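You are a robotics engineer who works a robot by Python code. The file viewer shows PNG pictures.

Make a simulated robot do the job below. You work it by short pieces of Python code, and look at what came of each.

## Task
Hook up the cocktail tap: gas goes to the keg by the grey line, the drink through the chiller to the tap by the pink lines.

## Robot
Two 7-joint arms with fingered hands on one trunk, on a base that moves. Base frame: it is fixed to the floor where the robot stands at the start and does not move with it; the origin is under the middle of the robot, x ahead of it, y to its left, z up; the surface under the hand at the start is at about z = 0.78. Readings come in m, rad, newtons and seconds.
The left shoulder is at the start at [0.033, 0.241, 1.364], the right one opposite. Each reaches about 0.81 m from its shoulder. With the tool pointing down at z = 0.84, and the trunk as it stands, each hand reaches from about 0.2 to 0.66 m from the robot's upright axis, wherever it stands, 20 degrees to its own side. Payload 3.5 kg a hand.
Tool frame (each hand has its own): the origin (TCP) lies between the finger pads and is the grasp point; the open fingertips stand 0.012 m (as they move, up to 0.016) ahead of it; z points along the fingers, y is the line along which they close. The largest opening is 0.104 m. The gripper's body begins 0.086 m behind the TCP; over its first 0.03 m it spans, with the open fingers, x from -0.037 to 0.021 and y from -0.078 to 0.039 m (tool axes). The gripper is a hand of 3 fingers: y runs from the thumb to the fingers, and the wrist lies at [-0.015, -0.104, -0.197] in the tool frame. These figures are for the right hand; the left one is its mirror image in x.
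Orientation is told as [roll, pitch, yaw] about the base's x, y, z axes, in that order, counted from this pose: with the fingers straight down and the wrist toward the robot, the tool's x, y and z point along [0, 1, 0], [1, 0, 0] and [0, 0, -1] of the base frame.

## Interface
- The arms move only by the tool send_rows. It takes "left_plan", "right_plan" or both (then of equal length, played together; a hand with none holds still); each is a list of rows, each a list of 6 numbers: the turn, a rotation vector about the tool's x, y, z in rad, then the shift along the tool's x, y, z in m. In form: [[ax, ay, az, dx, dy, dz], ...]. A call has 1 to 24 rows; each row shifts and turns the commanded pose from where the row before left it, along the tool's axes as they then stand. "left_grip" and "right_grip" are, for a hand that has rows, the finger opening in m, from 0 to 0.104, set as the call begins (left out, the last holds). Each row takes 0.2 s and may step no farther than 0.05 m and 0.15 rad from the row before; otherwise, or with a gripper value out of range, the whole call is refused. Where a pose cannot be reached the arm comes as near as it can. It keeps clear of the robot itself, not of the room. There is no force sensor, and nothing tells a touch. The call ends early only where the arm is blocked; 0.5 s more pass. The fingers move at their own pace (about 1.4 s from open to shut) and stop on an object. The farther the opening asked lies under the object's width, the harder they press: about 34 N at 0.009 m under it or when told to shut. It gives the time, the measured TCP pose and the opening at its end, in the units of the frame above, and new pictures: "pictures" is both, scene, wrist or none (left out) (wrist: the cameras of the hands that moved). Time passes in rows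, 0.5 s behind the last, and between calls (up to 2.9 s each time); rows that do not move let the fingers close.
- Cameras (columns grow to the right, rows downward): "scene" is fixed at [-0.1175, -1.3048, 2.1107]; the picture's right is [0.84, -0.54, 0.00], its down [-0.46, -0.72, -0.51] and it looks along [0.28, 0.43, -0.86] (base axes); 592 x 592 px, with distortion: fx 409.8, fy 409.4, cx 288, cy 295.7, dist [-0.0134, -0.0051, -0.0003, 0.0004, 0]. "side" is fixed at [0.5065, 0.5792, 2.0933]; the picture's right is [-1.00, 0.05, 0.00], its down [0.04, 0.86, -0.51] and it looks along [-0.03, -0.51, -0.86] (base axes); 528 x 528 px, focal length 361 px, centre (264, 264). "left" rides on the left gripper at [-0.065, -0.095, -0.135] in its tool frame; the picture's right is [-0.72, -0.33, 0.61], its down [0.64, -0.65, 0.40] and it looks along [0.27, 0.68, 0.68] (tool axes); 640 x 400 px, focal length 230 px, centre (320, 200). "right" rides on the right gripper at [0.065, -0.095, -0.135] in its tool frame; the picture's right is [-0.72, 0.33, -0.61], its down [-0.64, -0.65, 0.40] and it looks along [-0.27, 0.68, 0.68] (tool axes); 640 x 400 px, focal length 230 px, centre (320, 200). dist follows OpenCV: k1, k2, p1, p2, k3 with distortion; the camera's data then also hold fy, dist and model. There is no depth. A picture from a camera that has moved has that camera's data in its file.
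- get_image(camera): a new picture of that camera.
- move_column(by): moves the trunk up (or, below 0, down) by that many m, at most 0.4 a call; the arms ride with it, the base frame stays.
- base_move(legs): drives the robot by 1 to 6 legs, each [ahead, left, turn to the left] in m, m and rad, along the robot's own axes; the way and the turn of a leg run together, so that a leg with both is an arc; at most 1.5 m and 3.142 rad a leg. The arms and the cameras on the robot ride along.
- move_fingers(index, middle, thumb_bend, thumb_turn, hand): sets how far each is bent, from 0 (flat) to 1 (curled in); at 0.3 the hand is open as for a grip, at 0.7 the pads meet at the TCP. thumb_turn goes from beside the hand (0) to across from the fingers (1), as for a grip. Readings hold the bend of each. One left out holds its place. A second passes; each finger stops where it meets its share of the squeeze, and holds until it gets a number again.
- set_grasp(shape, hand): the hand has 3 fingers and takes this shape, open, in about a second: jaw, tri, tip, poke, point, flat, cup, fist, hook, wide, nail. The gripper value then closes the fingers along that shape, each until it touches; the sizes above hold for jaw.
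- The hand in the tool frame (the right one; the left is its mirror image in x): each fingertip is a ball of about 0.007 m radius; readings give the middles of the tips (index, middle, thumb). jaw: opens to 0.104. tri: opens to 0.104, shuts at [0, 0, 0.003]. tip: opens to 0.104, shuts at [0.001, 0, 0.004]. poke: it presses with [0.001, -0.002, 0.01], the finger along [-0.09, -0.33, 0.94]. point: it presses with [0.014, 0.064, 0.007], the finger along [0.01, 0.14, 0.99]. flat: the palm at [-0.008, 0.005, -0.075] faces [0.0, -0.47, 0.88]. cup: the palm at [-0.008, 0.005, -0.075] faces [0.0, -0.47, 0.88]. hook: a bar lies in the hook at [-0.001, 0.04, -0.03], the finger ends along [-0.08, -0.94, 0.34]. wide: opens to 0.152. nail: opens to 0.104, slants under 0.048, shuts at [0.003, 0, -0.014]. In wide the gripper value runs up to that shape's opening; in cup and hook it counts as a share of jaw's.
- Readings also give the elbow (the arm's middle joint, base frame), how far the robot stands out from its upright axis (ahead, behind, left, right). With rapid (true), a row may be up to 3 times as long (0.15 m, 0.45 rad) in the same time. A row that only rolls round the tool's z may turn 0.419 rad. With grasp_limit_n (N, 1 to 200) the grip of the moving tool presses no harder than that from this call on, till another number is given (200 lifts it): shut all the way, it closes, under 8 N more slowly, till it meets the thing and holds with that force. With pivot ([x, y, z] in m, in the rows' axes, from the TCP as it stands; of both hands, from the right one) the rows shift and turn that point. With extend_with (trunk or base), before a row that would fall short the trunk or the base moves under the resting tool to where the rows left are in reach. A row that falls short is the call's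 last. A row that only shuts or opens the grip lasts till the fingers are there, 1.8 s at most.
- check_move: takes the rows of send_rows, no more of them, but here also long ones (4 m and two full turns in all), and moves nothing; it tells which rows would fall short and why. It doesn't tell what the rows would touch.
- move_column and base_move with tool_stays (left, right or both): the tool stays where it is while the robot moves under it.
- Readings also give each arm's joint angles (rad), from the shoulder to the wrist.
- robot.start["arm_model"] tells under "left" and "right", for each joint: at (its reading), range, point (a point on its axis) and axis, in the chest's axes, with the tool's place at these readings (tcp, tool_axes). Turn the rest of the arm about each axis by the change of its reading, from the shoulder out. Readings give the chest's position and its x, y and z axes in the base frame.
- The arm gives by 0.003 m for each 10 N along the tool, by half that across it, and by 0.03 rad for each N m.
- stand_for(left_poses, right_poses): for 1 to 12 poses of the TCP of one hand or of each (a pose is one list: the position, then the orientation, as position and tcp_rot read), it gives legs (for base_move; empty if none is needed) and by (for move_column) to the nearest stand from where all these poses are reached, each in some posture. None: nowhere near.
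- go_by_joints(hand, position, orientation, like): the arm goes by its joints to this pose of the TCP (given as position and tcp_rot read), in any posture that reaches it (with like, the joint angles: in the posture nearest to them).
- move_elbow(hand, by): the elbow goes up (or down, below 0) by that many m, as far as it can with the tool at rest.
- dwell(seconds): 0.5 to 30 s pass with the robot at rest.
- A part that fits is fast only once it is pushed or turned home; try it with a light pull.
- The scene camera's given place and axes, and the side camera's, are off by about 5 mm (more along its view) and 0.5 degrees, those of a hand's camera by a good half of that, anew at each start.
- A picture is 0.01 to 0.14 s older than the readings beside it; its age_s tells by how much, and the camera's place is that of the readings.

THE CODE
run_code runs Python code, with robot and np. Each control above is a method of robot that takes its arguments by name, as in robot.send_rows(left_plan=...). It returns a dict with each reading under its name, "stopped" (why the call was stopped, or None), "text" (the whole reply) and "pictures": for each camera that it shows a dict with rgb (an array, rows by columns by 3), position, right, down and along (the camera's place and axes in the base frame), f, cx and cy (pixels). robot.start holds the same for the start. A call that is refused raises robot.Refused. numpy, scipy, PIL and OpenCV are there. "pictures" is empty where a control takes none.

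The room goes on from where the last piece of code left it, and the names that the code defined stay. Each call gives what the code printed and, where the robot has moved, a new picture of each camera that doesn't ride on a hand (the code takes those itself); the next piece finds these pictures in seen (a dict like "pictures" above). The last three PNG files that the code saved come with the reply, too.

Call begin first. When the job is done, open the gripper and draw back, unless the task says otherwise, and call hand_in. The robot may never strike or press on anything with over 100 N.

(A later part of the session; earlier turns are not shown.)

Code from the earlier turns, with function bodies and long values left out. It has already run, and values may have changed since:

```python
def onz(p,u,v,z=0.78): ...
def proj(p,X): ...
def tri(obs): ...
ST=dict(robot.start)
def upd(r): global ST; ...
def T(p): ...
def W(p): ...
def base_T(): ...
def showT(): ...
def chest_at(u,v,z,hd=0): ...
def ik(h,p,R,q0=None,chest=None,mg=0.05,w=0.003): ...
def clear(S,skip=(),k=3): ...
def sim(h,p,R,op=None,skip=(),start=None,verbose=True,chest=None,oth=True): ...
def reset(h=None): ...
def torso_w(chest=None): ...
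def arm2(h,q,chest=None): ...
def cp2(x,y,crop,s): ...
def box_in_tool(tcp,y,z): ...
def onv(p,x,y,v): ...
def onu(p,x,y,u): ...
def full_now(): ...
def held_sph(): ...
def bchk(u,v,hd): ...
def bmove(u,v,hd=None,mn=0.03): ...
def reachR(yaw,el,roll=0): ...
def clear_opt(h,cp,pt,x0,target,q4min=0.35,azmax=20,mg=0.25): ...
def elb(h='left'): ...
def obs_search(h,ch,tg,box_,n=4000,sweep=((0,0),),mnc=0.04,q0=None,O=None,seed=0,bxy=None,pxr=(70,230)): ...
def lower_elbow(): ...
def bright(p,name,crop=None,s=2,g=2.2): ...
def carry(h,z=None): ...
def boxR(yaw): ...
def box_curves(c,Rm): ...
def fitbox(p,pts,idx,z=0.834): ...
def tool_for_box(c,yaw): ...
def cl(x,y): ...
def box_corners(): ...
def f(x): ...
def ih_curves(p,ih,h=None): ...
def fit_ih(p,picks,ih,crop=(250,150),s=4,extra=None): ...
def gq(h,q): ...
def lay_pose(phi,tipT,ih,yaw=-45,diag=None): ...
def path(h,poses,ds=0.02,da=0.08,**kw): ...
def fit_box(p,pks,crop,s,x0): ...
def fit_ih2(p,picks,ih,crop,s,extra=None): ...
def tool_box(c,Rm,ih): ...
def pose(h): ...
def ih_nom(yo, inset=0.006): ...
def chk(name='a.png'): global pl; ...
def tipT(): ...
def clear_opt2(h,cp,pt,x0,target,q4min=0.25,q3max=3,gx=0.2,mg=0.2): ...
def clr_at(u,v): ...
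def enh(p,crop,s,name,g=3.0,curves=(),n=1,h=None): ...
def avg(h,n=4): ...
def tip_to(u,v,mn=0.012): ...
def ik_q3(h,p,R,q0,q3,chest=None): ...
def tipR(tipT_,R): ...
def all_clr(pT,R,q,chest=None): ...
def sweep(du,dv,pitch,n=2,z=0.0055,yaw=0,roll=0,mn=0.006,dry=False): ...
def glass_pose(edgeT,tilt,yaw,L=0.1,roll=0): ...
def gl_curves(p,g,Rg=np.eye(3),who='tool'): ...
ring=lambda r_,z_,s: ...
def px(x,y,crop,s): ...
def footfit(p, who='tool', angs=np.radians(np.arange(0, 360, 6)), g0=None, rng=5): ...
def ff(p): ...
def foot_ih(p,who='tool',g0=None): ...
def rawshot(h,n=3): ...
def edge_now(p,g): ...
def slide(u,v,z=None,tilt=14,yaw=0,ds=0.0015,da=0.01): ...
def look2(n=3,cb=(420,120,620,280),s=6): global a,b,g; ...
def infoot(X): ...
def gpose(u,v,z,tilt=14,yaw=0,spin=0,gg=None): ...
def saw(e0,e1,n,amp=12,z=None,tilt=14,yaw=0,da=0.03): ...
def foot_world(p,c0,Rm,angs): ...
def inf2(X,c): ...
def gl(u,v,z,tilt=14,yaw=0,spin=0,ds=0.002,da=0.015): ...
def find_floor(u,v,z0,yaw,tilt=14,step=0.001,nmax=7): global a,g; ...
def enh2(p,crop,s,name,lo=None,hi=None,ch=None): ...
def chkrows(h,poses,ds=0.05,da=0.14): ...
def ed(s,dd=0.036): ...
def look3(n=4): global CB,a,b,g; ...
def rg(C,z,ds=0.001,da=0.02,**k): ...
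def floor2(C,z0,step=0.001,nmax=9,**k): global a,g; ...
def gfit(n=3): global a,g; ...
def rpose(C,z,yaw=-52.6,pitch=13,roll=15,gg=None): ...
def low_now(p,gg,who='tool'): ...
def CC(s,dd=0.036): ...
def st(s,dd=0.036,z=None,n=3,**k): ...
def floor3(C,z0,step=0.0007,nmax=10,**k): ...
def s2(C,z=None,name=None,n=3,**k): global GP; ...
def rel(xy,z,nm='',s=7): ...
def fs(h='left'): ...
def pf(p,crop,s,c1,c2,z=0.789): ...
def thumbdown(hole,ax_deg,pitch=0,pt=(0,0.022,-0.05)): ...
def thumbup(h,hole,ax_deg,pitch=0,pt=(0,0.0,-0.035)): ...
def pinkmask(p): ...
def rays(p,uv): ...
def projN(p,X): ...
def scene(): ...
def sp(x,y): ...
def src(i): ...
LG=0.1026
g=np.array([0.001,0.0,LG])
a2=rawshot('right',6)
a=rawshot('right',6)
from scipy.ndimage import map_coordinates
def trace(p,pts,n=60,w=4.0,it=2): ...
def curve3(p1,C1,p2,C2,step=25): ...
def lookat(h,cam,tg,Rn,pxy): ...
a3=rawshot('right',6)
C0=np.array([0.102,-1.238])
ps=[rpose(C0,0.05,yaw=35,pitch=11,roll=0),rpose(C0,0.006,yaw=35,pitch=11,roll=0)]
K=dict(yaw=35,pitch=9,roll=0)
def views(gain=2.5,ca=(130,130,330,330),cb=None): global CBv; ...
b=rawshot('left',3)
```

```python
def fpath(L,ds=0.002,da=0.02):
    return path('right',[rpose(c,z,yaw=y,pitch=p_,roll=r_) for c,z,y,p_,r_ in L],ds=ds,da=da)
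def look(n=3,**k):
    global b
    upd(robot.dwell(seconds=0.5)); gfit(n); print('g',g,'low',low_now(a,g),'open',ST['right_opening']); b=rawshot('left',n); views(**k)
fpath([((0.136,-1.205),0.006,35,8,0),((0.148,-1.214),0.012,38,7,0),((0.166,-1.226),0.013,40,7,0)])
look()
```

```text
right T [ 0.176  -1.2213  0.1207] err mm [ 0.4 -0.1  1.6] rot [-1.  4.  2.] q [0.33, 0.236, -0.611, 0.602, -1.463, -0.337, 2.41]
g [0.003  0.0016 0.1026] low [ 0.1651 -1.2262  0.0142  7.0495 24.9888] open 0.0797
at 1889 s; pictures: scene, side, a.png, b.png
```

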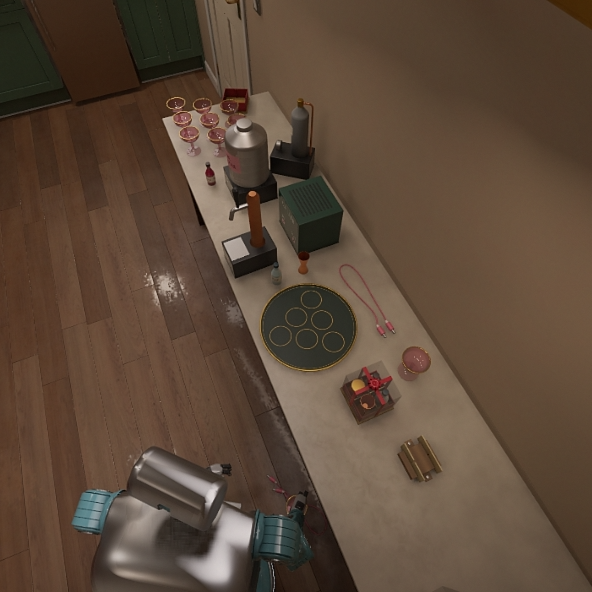

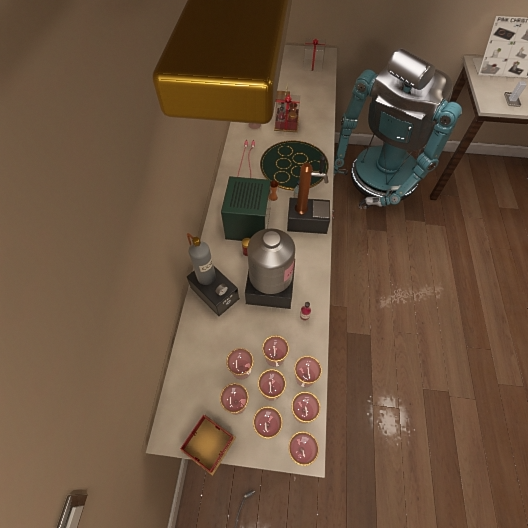

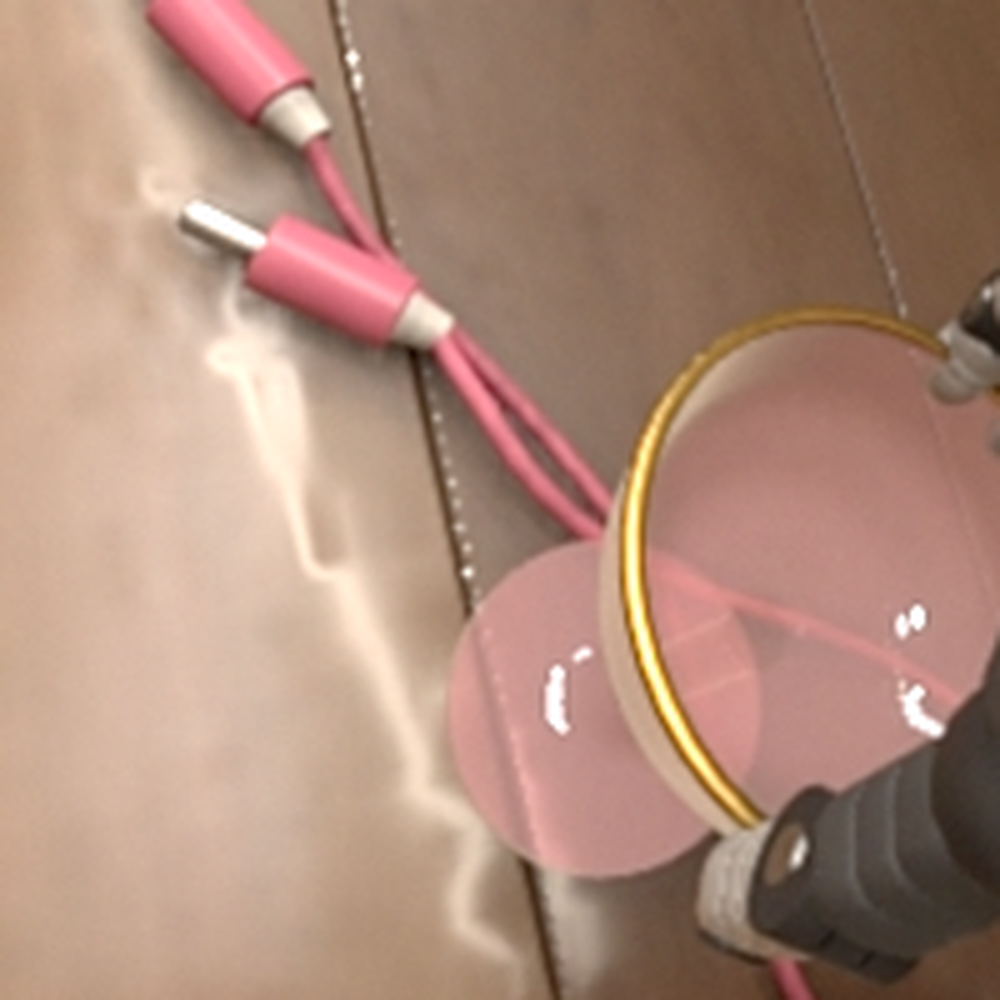

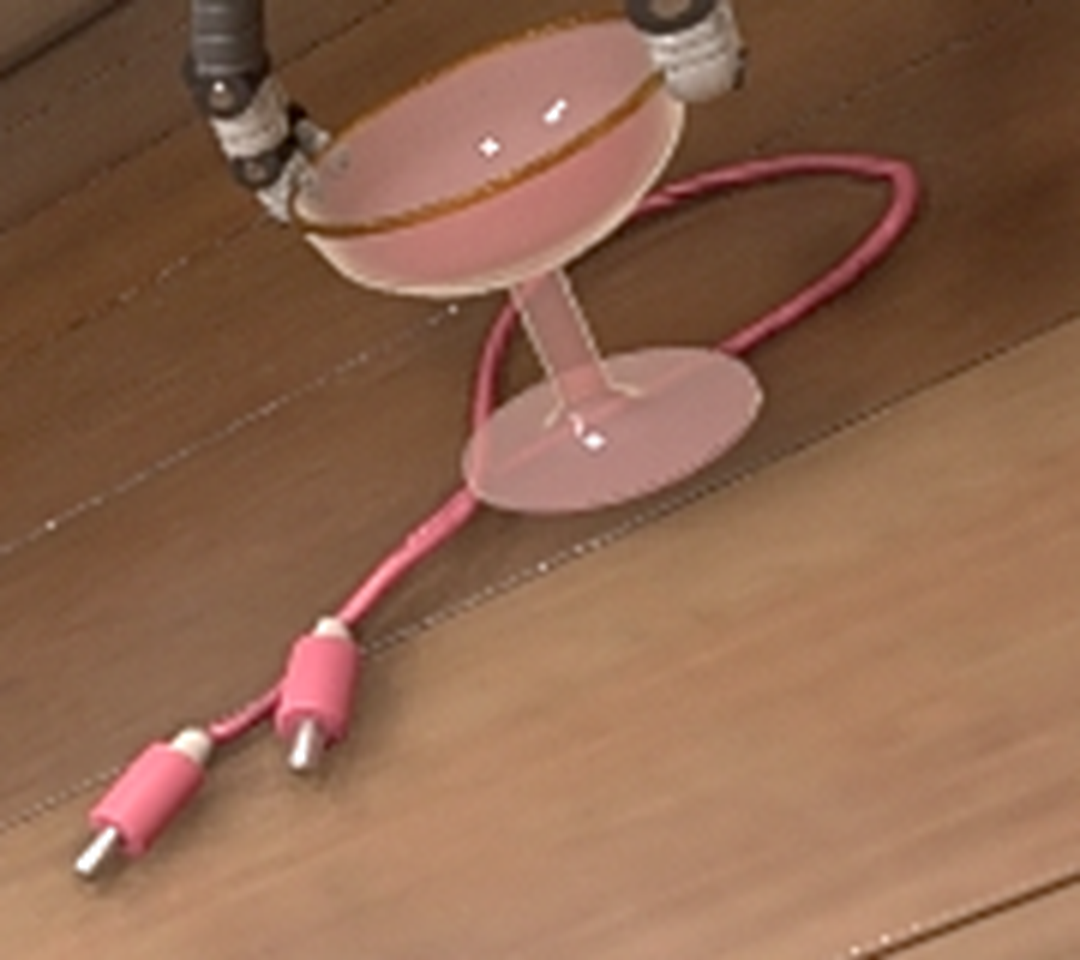

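```python
fpath([((0.155,-1.24),0.035,42,8,0)],ds=0.004)
fpath([((0.20,-1.30),0.045,55,10,0)],ds=0.008,da=0.04)
upd(robot.dwell(seconds=0.5)); a=rawshot('right',6); b=rawshot('left',6)
ca=(120,90,340,350); cb=(390,100,590,280)
enh(a,ca,4,'a.png',g=2.5); enh(b,cb,6,'b.png',g=2.5); showT()
```

```text
right T [ 0.1671 -1.2337  0.143 ] err mm [ 0.7 -0.   1.4] rot [ 3. -3. -0.] q [0.169, 0.305, -0.524, 0.906, -1.133, -0.347, 1.981]
right T [ 0.2122 -1.2877  0.1536] err mm [0.4 0.6 1.3] rot [ 3. -1. -2.] q [0.115, 0.468, -0.494, 0.923, -1.47, -0.126, 2.213]
left T [-0.0611 -0.9947  0.2097] rpy [-11.7 -20.2   8.3] open 0.0151 q [0.454, 0.08, -0.525, 0.703, -1.037, 0.593, 0.899] elb [-0.3451 -1.0452  0.5926]
right T [ 0.2126 -1.2877  0.1536] rpy [-0.1  9.9 54.8] open 0.0798 q [0.117, 0.468, -0.494, 0.923, -1.47, -0.127, 2.215] elb [ 0.1432 -1.4316  0.6295]
base (array([-0.2301, -1.3456]), 1.047) chest [-0.1449 -1.1975  0.9063] t 1893.8
at 1894 s; pictures: scene, side, a.png, b.png
```

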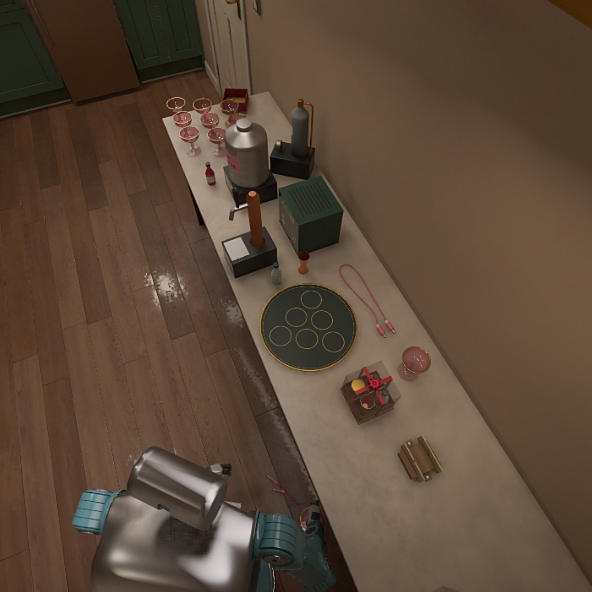

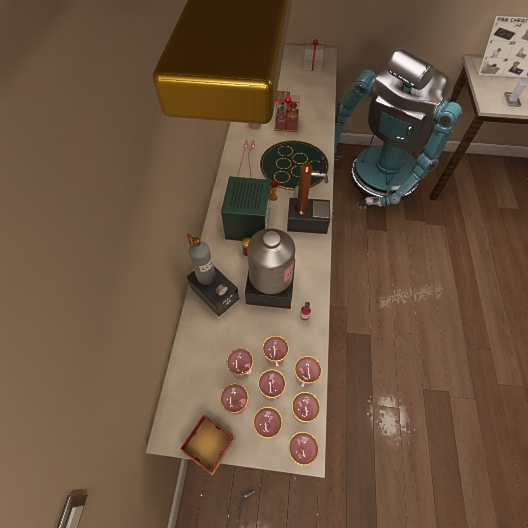

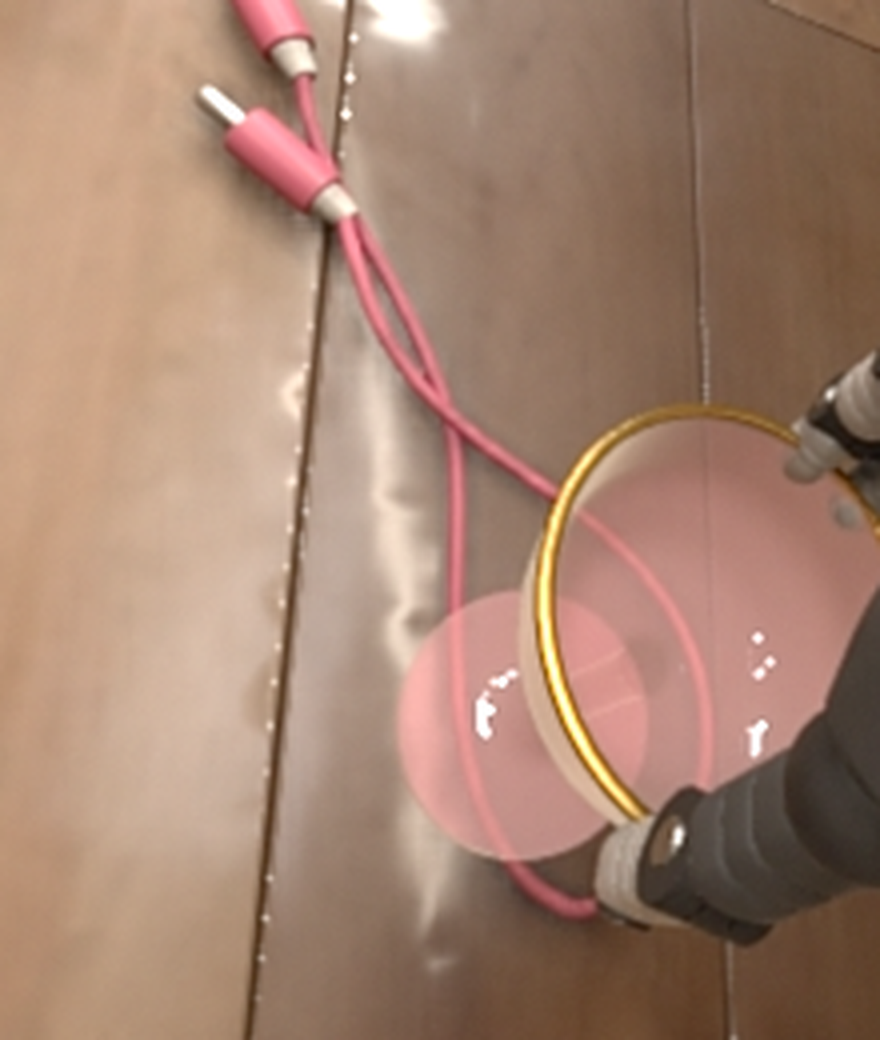

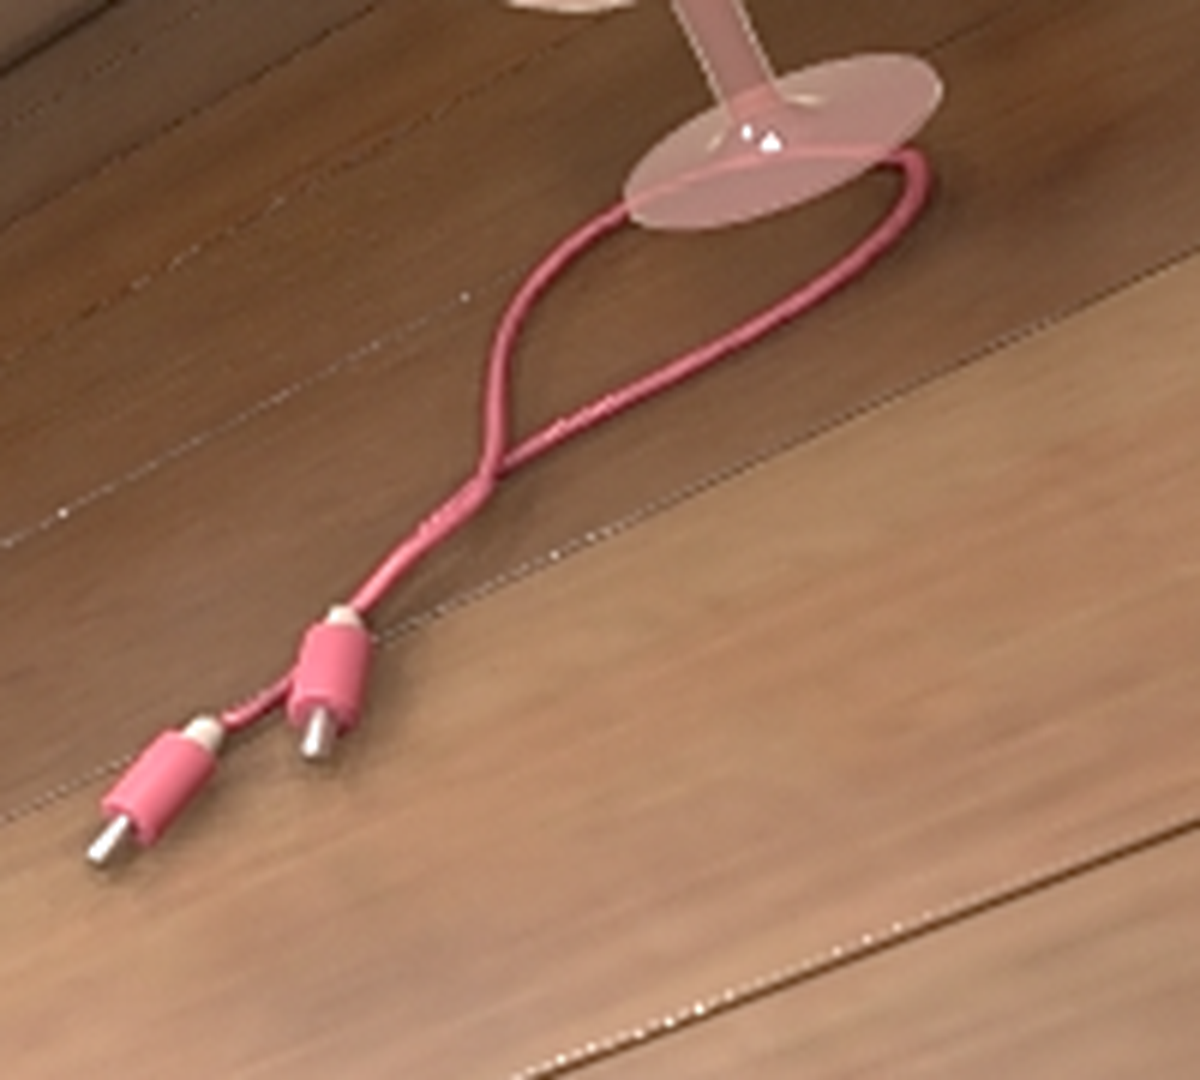

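```python
Ba=trace(a,[px(*q,ca,4) for q in [(346,228),(365,300),(400,365),(450,415),(510,462),(548,492)]],w=2.5)
Bb=trace(b,[px(*q,cb,6) for q in [(362,600),(410,548),(470,500),(492,460),(495,400),(510,330),(550,265),(620,212)]],w=2.5)
print(curve3(a,Ba,b,Bb).round(4))
Aa=trace(a,[px(*q,ca,4) for q in [(455,470),(457,540),(457,620),(460,700),(490,820),(540,895)]],w=3)
Ab=trace(b,[px(*q,cb,6) for q in [(520,455),(620,402),(760,325),(880,238),(918,175)]],w=3)
print(curve3(a,Aa,b,Ab,40).round(4))
for nm,A_,B_ in (('boot2',(345,217),(352,608)),('tip2',(203,92),(314,752)),('boot1',(301,77),(220,725))):
    X,e=tri([(a,*px(*A_,ca,4)),(b,*px(*B_,cb,6))]); print(nm,T(X),e)
print([T(onz(a,*px(*q,ca,4),0.0025)).round(4)[:2].tolist() for q in [(310,115),(370,250),(420,340),(452,440),(457,560),(620,550),(690,660),(708,750),(575,908)]])
```

```text
[[  0.1503  -1.1406   0.0128   1.3129   0.1934   0.    ]
 [  0.1518  -1.1487   0.0142   0.0313   0.1873  22.    ]
 [  0.1535  -1.1571   0.0166   0.0557   0.2597  48.    ]
 [  0.1558  -1.164    0.0168   0.0194   0.2805  68.    ]
 [  0.1586  -1.1702   0.0162   0.0567   0.273   85.    ]
 [  0.1619  -1.1758   0.015    0.0515   0.2453  99.    ]
 [  0.1599  -1.1962   0.0488   0.0224   0.1116 212.    ]
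 [  0.1654  -1.1965   0.0382   0.0225   0.1257 195.    ]
 [  0.171   -1.1981   0.031    0.0347   0.1198 188.    ]
 [  0.1769  -1.2002   0.0252   0.0399   0.1111 185.    ]
 [  0.1863  -1.1969   0.0028   0.0279   0.081  142.    ]
 [  0.1909  -1.202    0.0034   0.0624   0.0225 157.    ]
 [  0.1963  -1.2064   0.0048   0.009    0.0684 172.    ]
 [  0.2021  -1.2104   0.0056   0.0178   0.0988 185.    ]
 [  0.2082  -1.2142   0.0056   0.0104   0.1037 196.    ]
 [  0.2144  -1.218    0.0052   0.0125   0.0935 206.    ]]
[[  0.1895  -1.2173   0.0026   0.0469   0.3138  23.    ]
 [  0.1906  -1.2322   0.0022   0.0501   0.3224  66.    ]
 [  0.191   -1.247    0.0022   0.0353   0.3297 110.    ]
 [  0.1915  -1.2616   0.002    0.0079   0.3315 154.    ]
 [  0.1922  -1.2758   0.0018   0.0132   0.3292 197.    ]
 [  0.1936  -1.2897   0.0016   0.0421   0.3182 238.    ]
 [  0.1958  -1.3031   0.0018   0.072    0.2891 278.    ]
 [  0.1993  -1.316    0.0022   0.0366   0.2682 315.    ]
 [  0.2042  -1.3283   0.0032   0.0218   0.2235 349.    ]
 [  0.2112  -1.3398   0.0042   0.0192   0.1584 379.    ]]
boot2 [ 0.1482 -1.1375  0.0126] [array([-0.2,  0.2]), array([-0.2, -0. ])]
tip2 [ 0.1054 -1.1037  0.0107] [array([-0.3,  0.2]), array([-0.3, -0.1])]
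boot1 [ 0.1312 -1.0878  0.0104] [array([-0.5,  0.4]), array([-0.5, -0.1])]
[[0.136, -1.0953], [0.158, -1.1418], [0.1757, -1.1719], [0.1877, -1.2064], [0.191, -1.2471], [0.2477, -1.2411], [0.2744, -1.2804], [0.2805, -1.312], [0.2314, -1.3559]]
at 1894 s; pictures: none, as the robot has not moved
```

```python
PLAN=[((0.115,-1.194),0.002,50,8,-3),((0.138,-1.185),0.002,55,8,-3),((0.153,-1.180),0.006,80,8,0),((0.168,-1.175),0.007,105,10,8),((0.182,-1.175),0.008,130,12,14),((0.215,-1.205),0.010,135,13,15),((0.24,-1.23),0.015,140,14,16),((0.24,-1.24),0.06,140,14,22),((0.24,-1.24),0.16,130,10,30)]
def evalplan(L,bu,bv,hd,verbose=False):
    ch=chest_at(bu,bv,0.9065,hd); q=np.array([0.3,0.15,-0.2,0.5,0,0,0.4]); out=[]
    for c,z,y,p_,r_ in L:
        p,R=rpose(c,z,yaw=y,pitch=p_,roll=r_); q,e=ik('right',W(p),R,q,ch,mg=0.02)
        cam=p+T(R@np.array([0.065,-0.095,-0.135])); wr=p+T(R@np.array([-0.015,-0.104,-0.197]))
        cl=clear(np.vstack([arm2('right',q,ch),torso_w(ch)]),skip=('pline',))[0][0]
        out.append([q[3] if e<0.001 else 0,np.hypot(cam[0]-bu,cam[1]-bv),np.hypot(wr[0]-bu,wr[1]-bv),cl])
        if verbose: print(c,z,q.round(2),np.round(out[-1],3))
    return np.array(out).min(0)
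for hd in (60,70,80):
  for bu in (-0.24,-0.22,-0.20):
    for bv in (-1.36,-1.33,-1.30,-1.27):
        print(hd,bu,bv,evalplan(PLAN,bu,bv,hd).round(3))
```

```text
60 -0.24 -1.36 [0.    0.315 0.354 0.026]
60 -0.24 -1.33 [0.    0.302 0.347 0.034]
60 -0.24 -1.3 [0.203 0.291 0.342 0.04 ]
60 -0.24 -1.27 [0.    0.284 0.341 0.045]
60 -0.22 -1.36 [0.    0.298 0.335 0.017]
60 -0.22 -1.33 [0.314 0.284 0.327 0.022]
60 -0.22 -1.3 [0.351 0.272 0.323 0.027]
60 -0.22 -1.27 [0.311 0.264 0.321 0.033]
60 -0.2 -1.36 [0.    0.281 0.316 0.03 ]
60 -0.2 -1.33 [0.371 0.266 0.308 0.01 ]
60 -0.2 -1.3 [0.399 0.254 0.303 0.016]
60 -0.2 -1.27 [0.37  0.245 0.301 0.022]
70 -0.24 -1.36 [0.    0.315 0.354 0.043]
70 -0.24 -1.33 [0.    0.302 0.347 0.048]
70 -0.24 -1.3 [0.    0.291 0.342 0.052]
70 -0.24 -1.27 [0.    0.284 0.341 0.064]
70 -0.22 -1.36 [0.291 0.298 0.335 0.031]
70 -0.22 -1.33 [0.    0.284 0.327 0.036]
70 -0.22 -1.3 [0.    0.272 0.323 0.04 ]
70 -0.22 -1.27 [0.    0.264 0.321 0.044]
70 -0.2 -1.36 [0.373 0.281 0.316 0.019]
70 -0.2 -1.33 [0.357 0.266 0.308 0.024]
70 -0.2 -1.3 [0.232 0.254 0.303 0.028]
70 -0.2 -1.27 [0.    0.245 0.301 0.033]
80 -0.24 -1.36 [0.    0.315 0.354 0.054]
80 -0.24 -1.33 [0.    0.302 0.347 0.056]
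80 -0.24 -1.3 [0.    0.291 0.342 0.056]
80 -0.24 -1.27 [0.    0.284 0.341 0.057]
80 -0.22 -1.36 [0.    0.298 0.335 0.048]
80 -0.22 -1.33 [0.    0.284 0.327 0.051]
80 -0.22 -1.3 [0.    0.272 0.323 0.05 ]
80 -0.22 -1.27 [0.    0.264 0.321 0.049]
80 -0.2 -1.36 [0.    0.281 0.316 0.036]
80 -0.2 -1.33 [0.    0.266 0.308 0.04 ]
80 -0.2 -1.3 [0.    0.254 0.303 0.05 ]
80 -0.2 -1.27 [0.    0.245 0.301 0.043]
at 1894 s; pictures: none, as the robot has not moved
```

```python
fpath([((0.13,-1.22),0.04,50,8,-3)],ds=0.008,da=0.04)
bmove(-0.226,-1.325,None,mn=0.02)
(u0,v0),h0=base_T(); evalplan(PLAN,u0,v0,np.degrees(h0),True)
print(chkrows('right',[rpose(c,z,yaw=y,pitch=p_,roll=r_) for c,z,y,p_,r_ in [((0.115,-1.194),0.03,50,8,-3)]+PLAN[:7]])[:700])
```

```text
right T [ 0.1441 -1.2166  0.1467] err mm [-0.5 -1.  -0.3] rot [ 2. -0.  3.] q [0.168, 0.316, -0.555, 0.946, -1.157, -0.269, 1.923]
bchk [(0.022, 'pline'), (0.0705, 'table'), (0.0891, 'apron')]
base [-0.2256 -1.3227] 60.2
(0.115, -1.194) 0.002 [0.34 0.02 0.04 0.4  0.03 0.26 0.14] [0.401 0.286 0.331 0.091]
(0.138, -1.185) 0.002 [ 0.42  0.08 -0.1   0.31 -0.02  0.28  0.26] [0.307 0.31  0.362 0.082]
(0.153, -1.18) 0.006 [ 0.47  0.17 -0.47  0.33 -0.21  0.27  0.39] [0.334 0.32  0.393 0.068]
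(0.168, -1.175) 0.007 [ 0.45  0.22 -0.64  0.47 -0.38  0.19  0.26] [0.473 0.323 0.394 0.062]
(0.182, -1.175) 0.008 [ 0.45  0.28 -0.78  0.5  -0.53  0.25  0.09] [0.505 0.348 0.398 0.054]
(0.215, -1.205) 0.01 [ 0.44  0.33 -0.76  0.45 -0.55  0.36  0.02] [0.452 0.384 0.424 0.047]
(0.24, -1.23) 0.015 [ 0.42  0.38 -0.75  0.43 -0.56  0.43 -0.05] [0.433 0.415 0.446 0.039]
(0.24, -1.24) 0.06 [ 0.12  0.56 -0.63  0.98 -0.55  0.23 -0.1 ] [0.979 0.404 0.426 0.027]
(0.24, -1.24) 0.16 [-0.33  0.6  -0.26  1.54 -0.54  0.1  -0.15] [1.54  0.376 0.397 0.038]
every row is in reach
right fingertips at the last pose, as now bent (base frame): [[-0.035, -1.218, 0.108], [-0.023, -1.208, 0.113], [0.026, -1.287, 0.133]]
at 1898 s; pictures: scene, side
```

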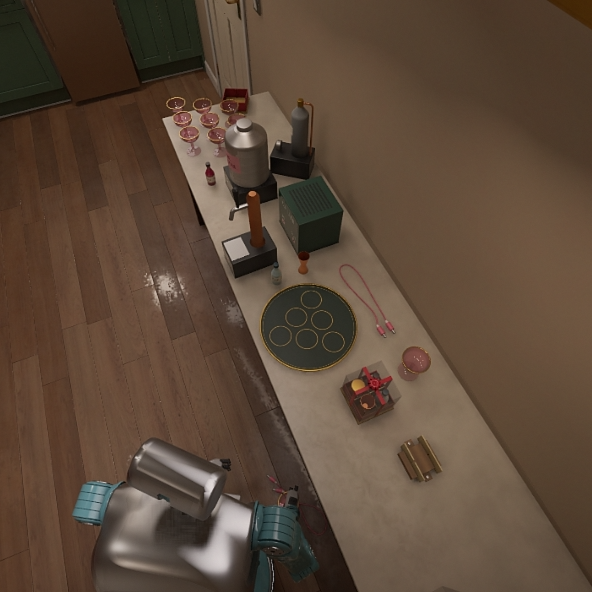

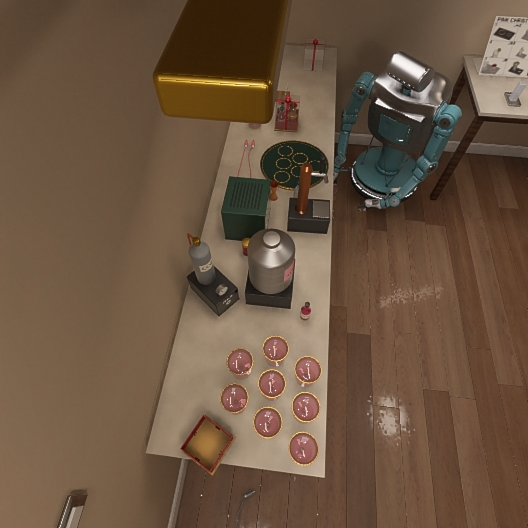

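```python
fpath([((0.113,-1.196),0.03,50,8,-2)],ds=0.006)
fpath([((0.113,-1.196),0.010,50,8,-2)],ds=0.003)
gfit(); fpath([((0.115,-1.194),0.002,50,8,-2)],ds=0.0012)
look(); enh(b,CBv,6,'c.png',g=2.5)
fpath([((0.138,-1.185),0.0012,55,8,-2)],ds=0.0012)
look()
```

```text
right T [ 0.1278 -1.1892  0.1374] err mm [1.7 1.3 0.6] rot [0. 1. 7.] q [0.187, 0.241, -0.55, 0.873, -1.26, -0.302, 1.972]
right T [ 0.1236 -1.1906  0.1182] err mm [-2.6 -0.1  1.4] rot [0. 1. 7.] q [0.309, 0.199, -0.688, 0.614, -1.6, -0.332, 2.44]
right T [ 0.1035 -1.2016  0.1204] err mm [24.4 13.5 -3.5] rot [-0.  0.  5.] q [0.248, 0.19, -0.667, 0.675, -1.573, -0.361, 2.375]
Traceback (most recent call last):
  File "code383", line 5, in <module>
    look(); enh(b,CBv,6,'c.png',g=2.5)
    ~~~~^^
  File "code378", line 6, in look
    upd(robot.dwell(seconds=0.5)); gfit(n); print('g',g,'low',low_now(a,g),'open',ST['right_opening']); b=rawshot('left',n); views(**k)
                                   ~~~~^^^
  File "code315", line 5, in gfit
    a=rawshot('right',n); g0=g.copy(); g0[2]=LG; g,off=foot_ih(a,'tc',g0); return g
                                                       ~~~~~~~^^^^^^^^^^^
  File "code292", line 12, in foot_ih
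    s=np.linalg.lstsq(np.array(A),r[:,1],rcond=None)[0]; g[:2]+=s[:2]
                                  ~^^^^^
IndexError: too many indices for array: array is 1-dimensional, but 2 were indexed
at 1911 s; pictures: scene, side
```

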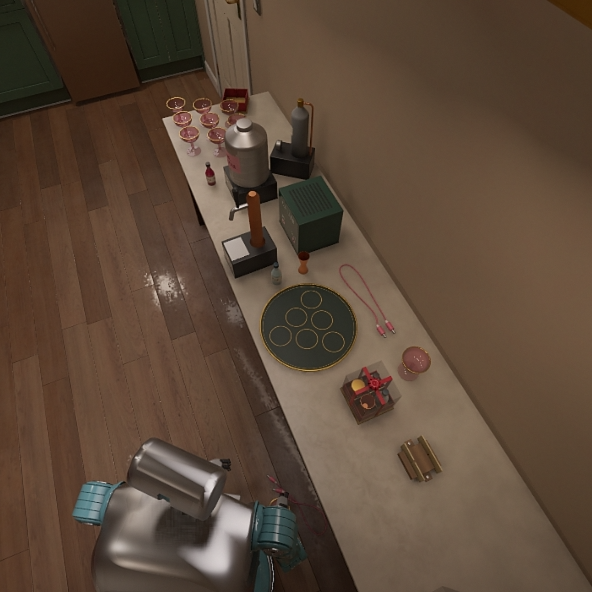

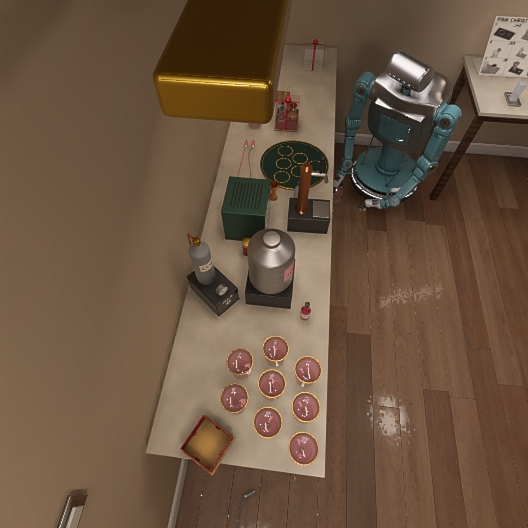

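```python
print(g); g=np.array([0.003,0.0015,LG]); reset('right'); showT()
a=rawshot('right',3); b=rawshot('left',3)
t,Rm=a['tool']; c=proj(b,t+Rm@g); CBv=(int(c[0])-100,int(c[1])-70,int(c[0])+80,int(c[1])+90)
enh(a,(130,130,330,330),5,'a.png',g=2.0,curves=gl_curves(a,g,who='tc')); enh(b,CBv,6,'b.png',g=2.0)
print(low_now(a,g))
```

```text
[-0.0176  0.0541  0.1026]
left T [-0.0562 -0.9752  0.2092] rpy [-11.7 -20.2   8.3] open 0.0151 q [0.454, 0.08, -0.525, 0.703, -1.037, 0.593, 0.899] elb [-0.3403 -1.0271  0.5942]
right T [ 0.1035 -1.2016  0.1204] rpy [ 2.   8.  50.4] open 0.0801 q [0.248, 0.19, -0.667, 0.675, -1.573, -0.361, 2.375] elb [ 0.0882 -1.3448  0.5989]
base (array([-0.2256, -1.3227]), 1.05) chest [-0.1397 -1.1767  0.906 ] t 1910.8
[ 0.0904 -1.2074  0.0138  8.6093 25.5084]
at 1911 s; pictures: a.png, b.png
```

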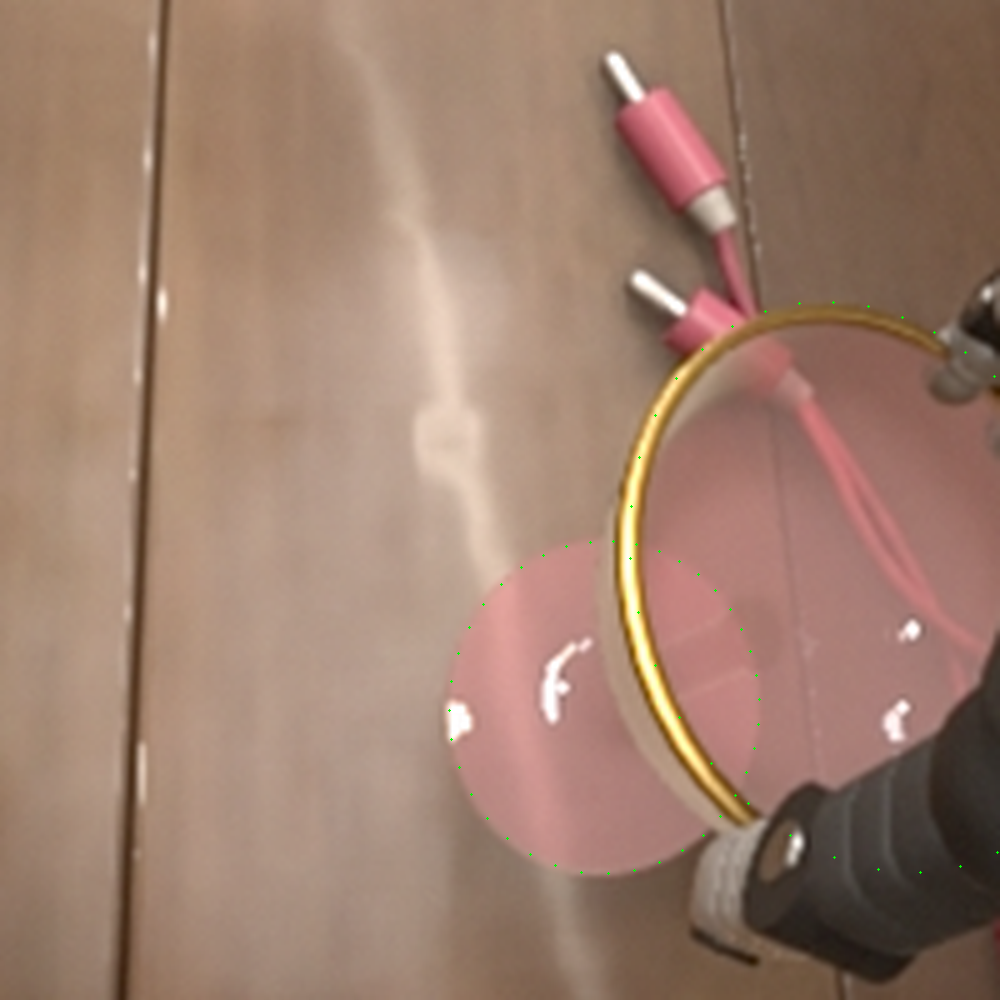

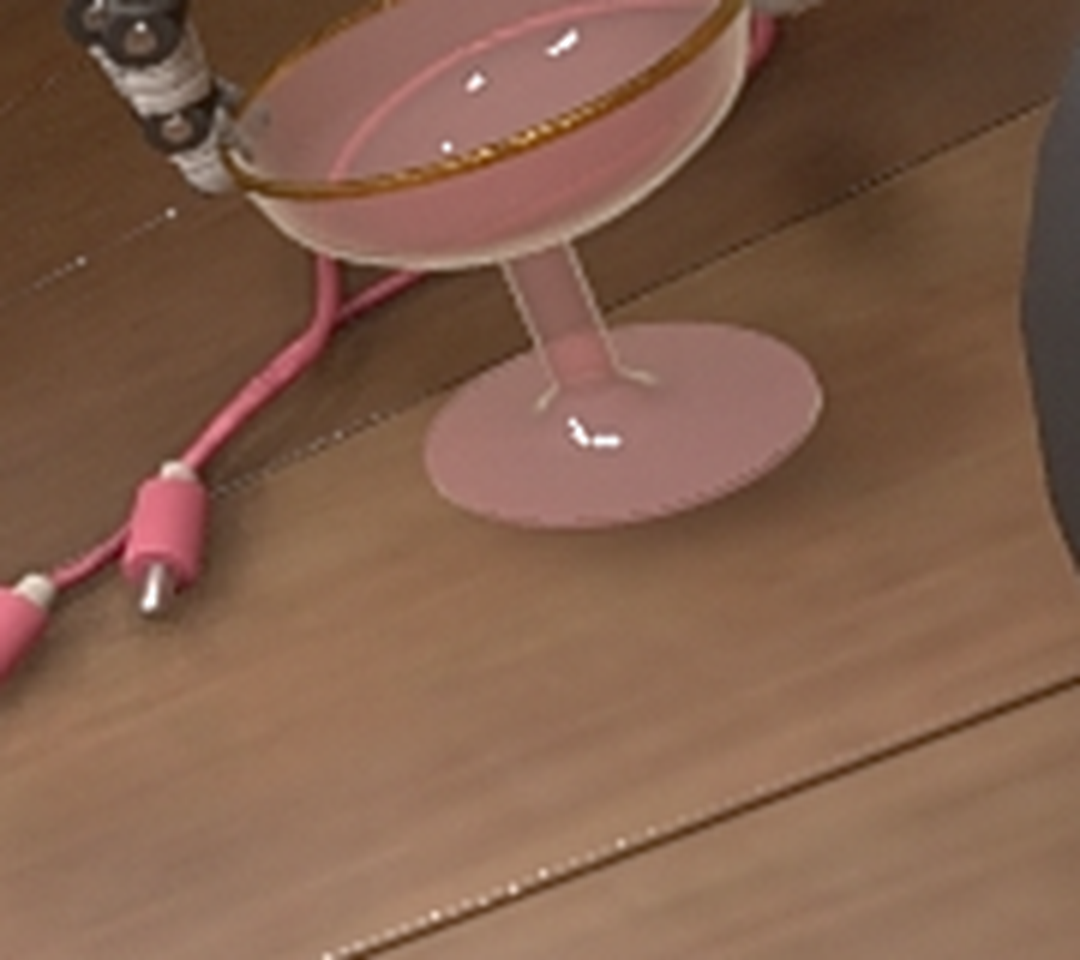

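```python
def foot_ih2(p,g0):
    gg=g0.copy(); im=p['rgb'].astype(float); f=(im[...,0]+im[...,2]-2*im[...,1])/(im.sum(2)+20); t,R=p['tc']; bright=im.min(2)>200
    for it in range(3):
        c=proj(p,t+R@gg); A=[];Y=[]
        for an in np.radians(np.arange(205,415,5)):
            P=gg+0.035*np.array([np.cos(an),np.sin(an),0]); e=proj(p,t+R@P); d=(e-c)/np.linalg.norm(e-c)
            s=np.arange(-4,4.01,0.25); Q=e+s[:,None]*d; v=map_coordinates(f,[Q[:,1],Q[:,0]],order=1)
            hi,lo=v[:6].mean(),v[-6:].mean()
            if hi-lo<0.025 or v.max()>hi+0.5*(hi-lo) or bright[Q[:,1].round().astype(int),Q[:,0].round().astype(int)].any(): continue
            Y.append(s[0]+0.25*np.clip((v-lo)/(hi-lo),0,1).sum()-0.125)
            A.append([d@(proj(p,t+R@(P+dd))-e)/0.001 for dd in np.eye(3)[:2]*0.001])
        if len(Y)<12: return None,len(Y)
        A=np.array(A);Y=np.array(Y)-OFF0; w=np.ones(len(Y))
        for k in range(4):
            x=np.linalg.lstsq(A*w[:,None],Y*w,rcond=None)[0]; r=Y-A@x; w=1/np.sqrt(1+(r/0.3)**2)
        gg[:2]+=x
    return gg,(len(Y),round(float(np.median(np.abs(r))),2),round(float(np.median(r)),2))
OFF0=0.3
print(foot_ih2(a,g),foot_ih2(a3,g),foot_ih2(a2,g))
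def gfit(n=3,mx=0.004):
    global a,g
    a=rawshot('right',n); g0=g.copy(); g0[2]=LG; g1,info=foot_ih2(a,g0)
    if g1 is None or np.linalg.norm(g1-g0)>mx: print('gfit rejected',g1,info)
    else: g=g1
    return g
def send(h,rows,grip=None,**kw):
    r=None
    for i in range(0,len(rows),24):
        a_={h+'_plan':rows[i:i+24]}
        if grip is not None and i==0: a_[h+'_grip']=grip
        r=upd(robot.send_rows(**a_,**kw))
        if not r['stopped'] and 'short' in r['text']:
            r['stopped']='short: '+[l for l in r['text'].split('\n') if 'short' in l][0][:200]
        if r['stopped']:
            print('STOPPED',r['stopped']); break
    return r
```

```text
(array([0.0031, 0.0015, 0.1026]), (41, 0.15, 0.03)) (array([0.003 , 0.0015, 0.1026]), (41, 0.16, 0.06)) (array([0.0029, 0.0014, 0.1026]), (34, 0.2, 0.16))
at 1911 s; pictures: none, as the robot has not moved
```

```python
gfit()
fpath([((0.113,-1.196),0.010,50,8,-2)],ds=0.003)
fpath([((0.116,-1.194),0.002,50,8,-2)],ds=0.0012)
look(gain=2.0); enh(b,CBv,6,'c.png',g=2.0)
fpath([((0.138,-1.185),0.0012,55,8,-2)],ds=0.0012)
look(gain=2.0)
```

```text
right T [ 0.1261 -1.191   0.116 ] err mm [-0.2 -0.4 -0.8] rot [-3.  1. -2.] q [0.321, 0.195, -0.695, 0.593, -1.604, -0.333, 2.461]
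right T [ 0.1295 -1.1885  0.1096] err mm [0.2 0.  0.8] rot [-1.  1. -4.] q [0.387, 0.171, -0.796, 0.459, -1.703, -0.361, 2.662]
g [0.0029 0.0009 0.1026] low [ 0.1156 -1.1953  0.0017  8.916  26.4978] open 0.0777
right T [ 0.1513 -1.1786  0.1093] err mm [ 0.4 -0.9  1.2] rot [-3.  1. -6.] q [0.476, 0.188, -0.948, 0.361, -1.822, -0.333, 2.866]
g [0.0028 0.0008 0.1026] low [ 0.1377 -1.1855  0.0017  9.0697 31.1606] open 0.0777
at 1920 s; pictures: scene, side, c.png, a.png, b.png
```

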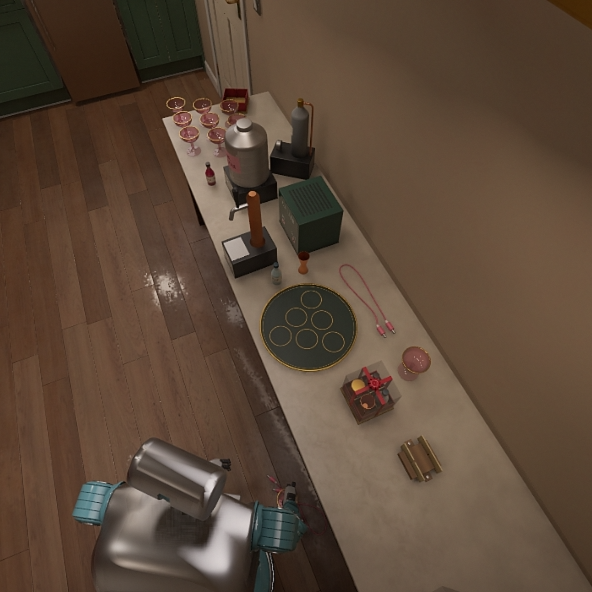

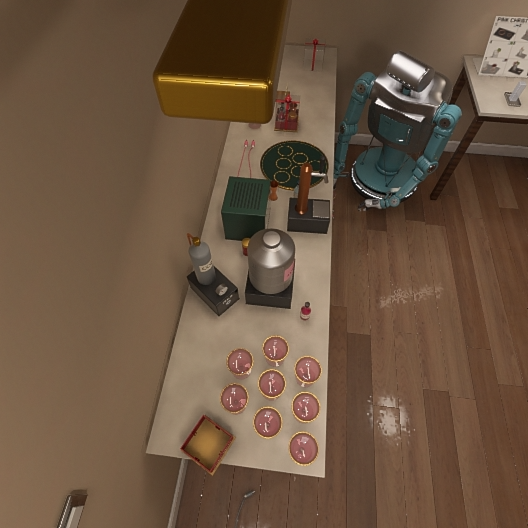

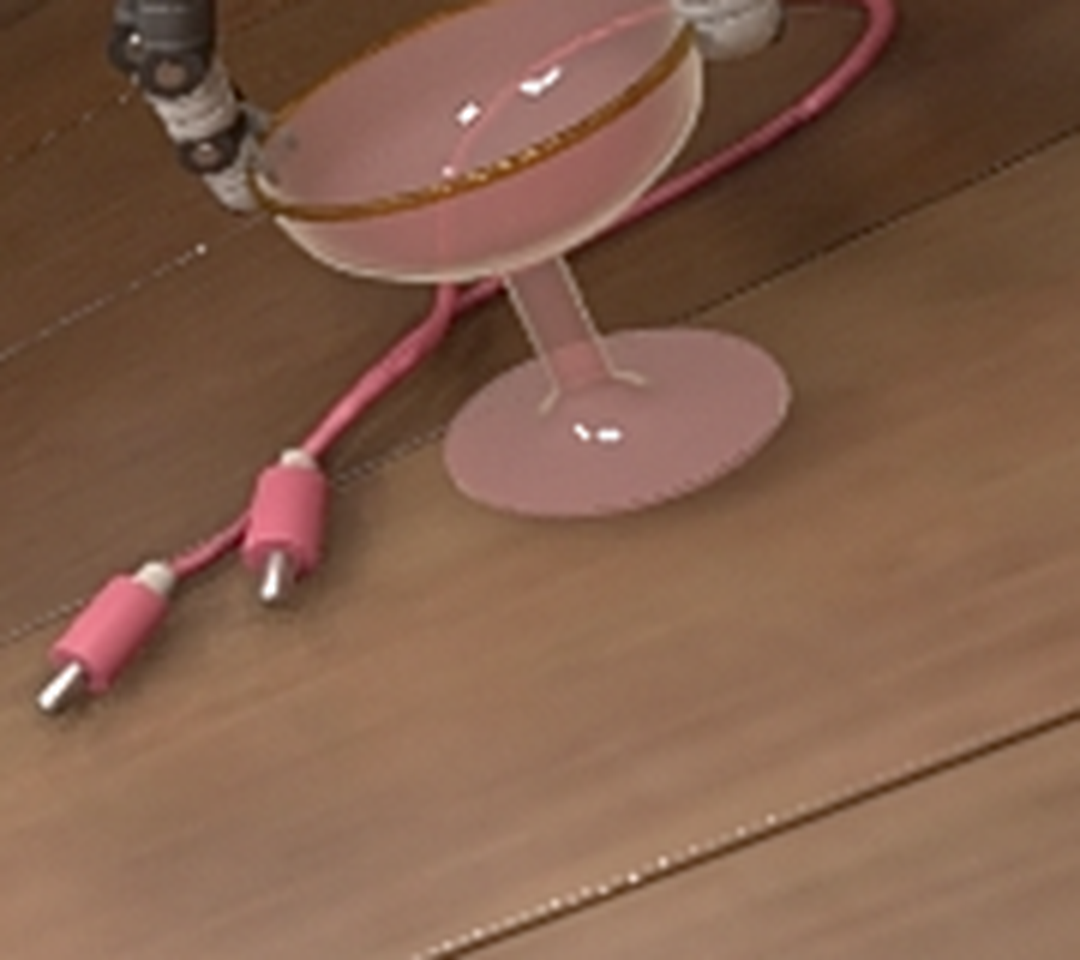

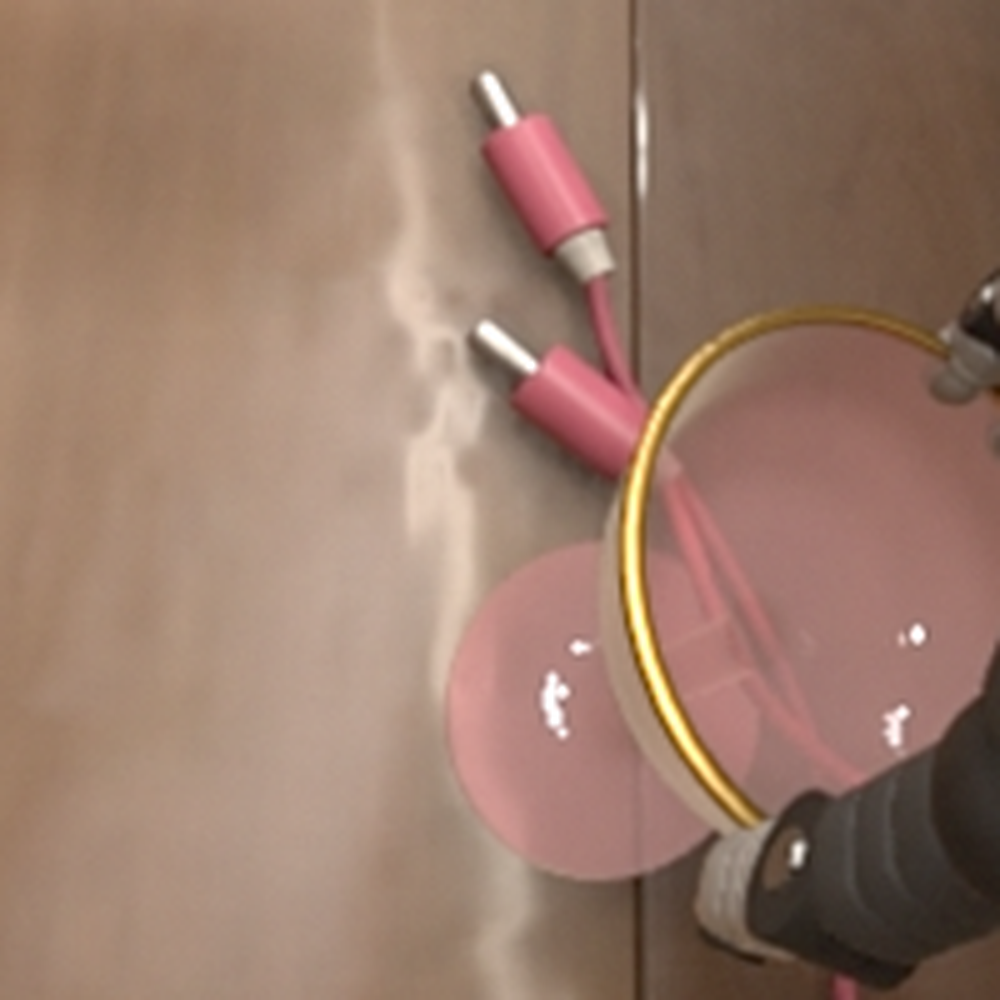

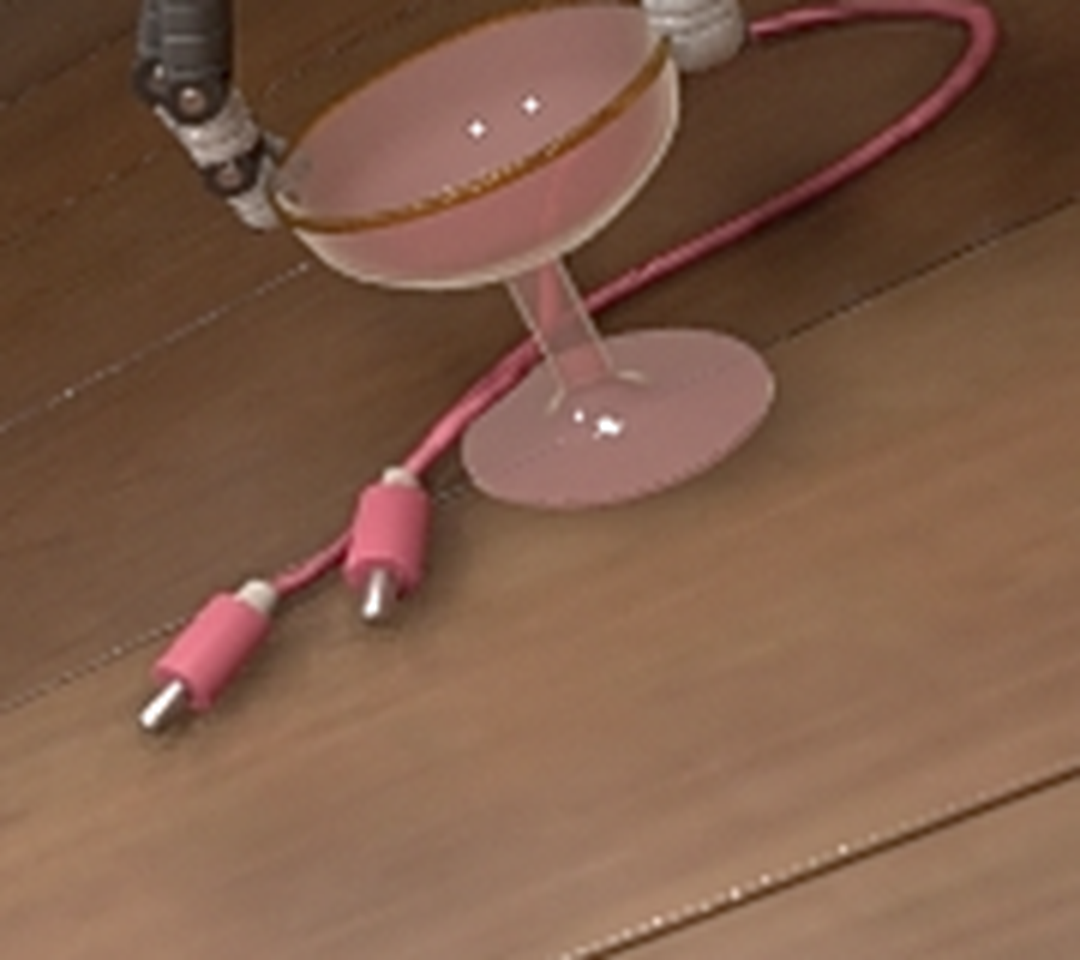

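```python
fpath([((0.141,-1.184),0.0045,60,8,-2),((0.155,-1.180),0.0055,82,8,0)],ds=0.0015,da=0.04)
look(gain=2.0); enh(b,CBv,6,'c.png',g=2.0)
fpath([((0.170,-1.174),0.006,105,10,8),((0.184,-1.172),0.007,130,12,14)],ds=0.0015,da=0.04)
look(gain=2.0)
```

```text
right T [ 0.1558 -1.166   0.1139] err mm [-3.9  1.1  1.7] rot [-3.  6. -4.] q [0.661, 0.272, -1.78, 0.375, -1.625, -0.384, 3.012]
g [0.0041 0.0011 0.1026] low [ 0.1503 -1.1794  0.0071  8.5813 63.5116] open 0.0777
right T [ 0.1537 -1.1713  0.1158] err mm [-1.5 -1.4  0.2] rot [ 0.  4. -3.] q [0.716, 0.316, -1.939, 0.48, -1.833, -0.363, 2.447]
g [0.0066 0.0016 0.1026] low [  0.1801  -1.174    0.0074  15.3209 170.8305] open 0.0784
at 1930 s; pictures: scene, side, c.png, a.png, b.png
```

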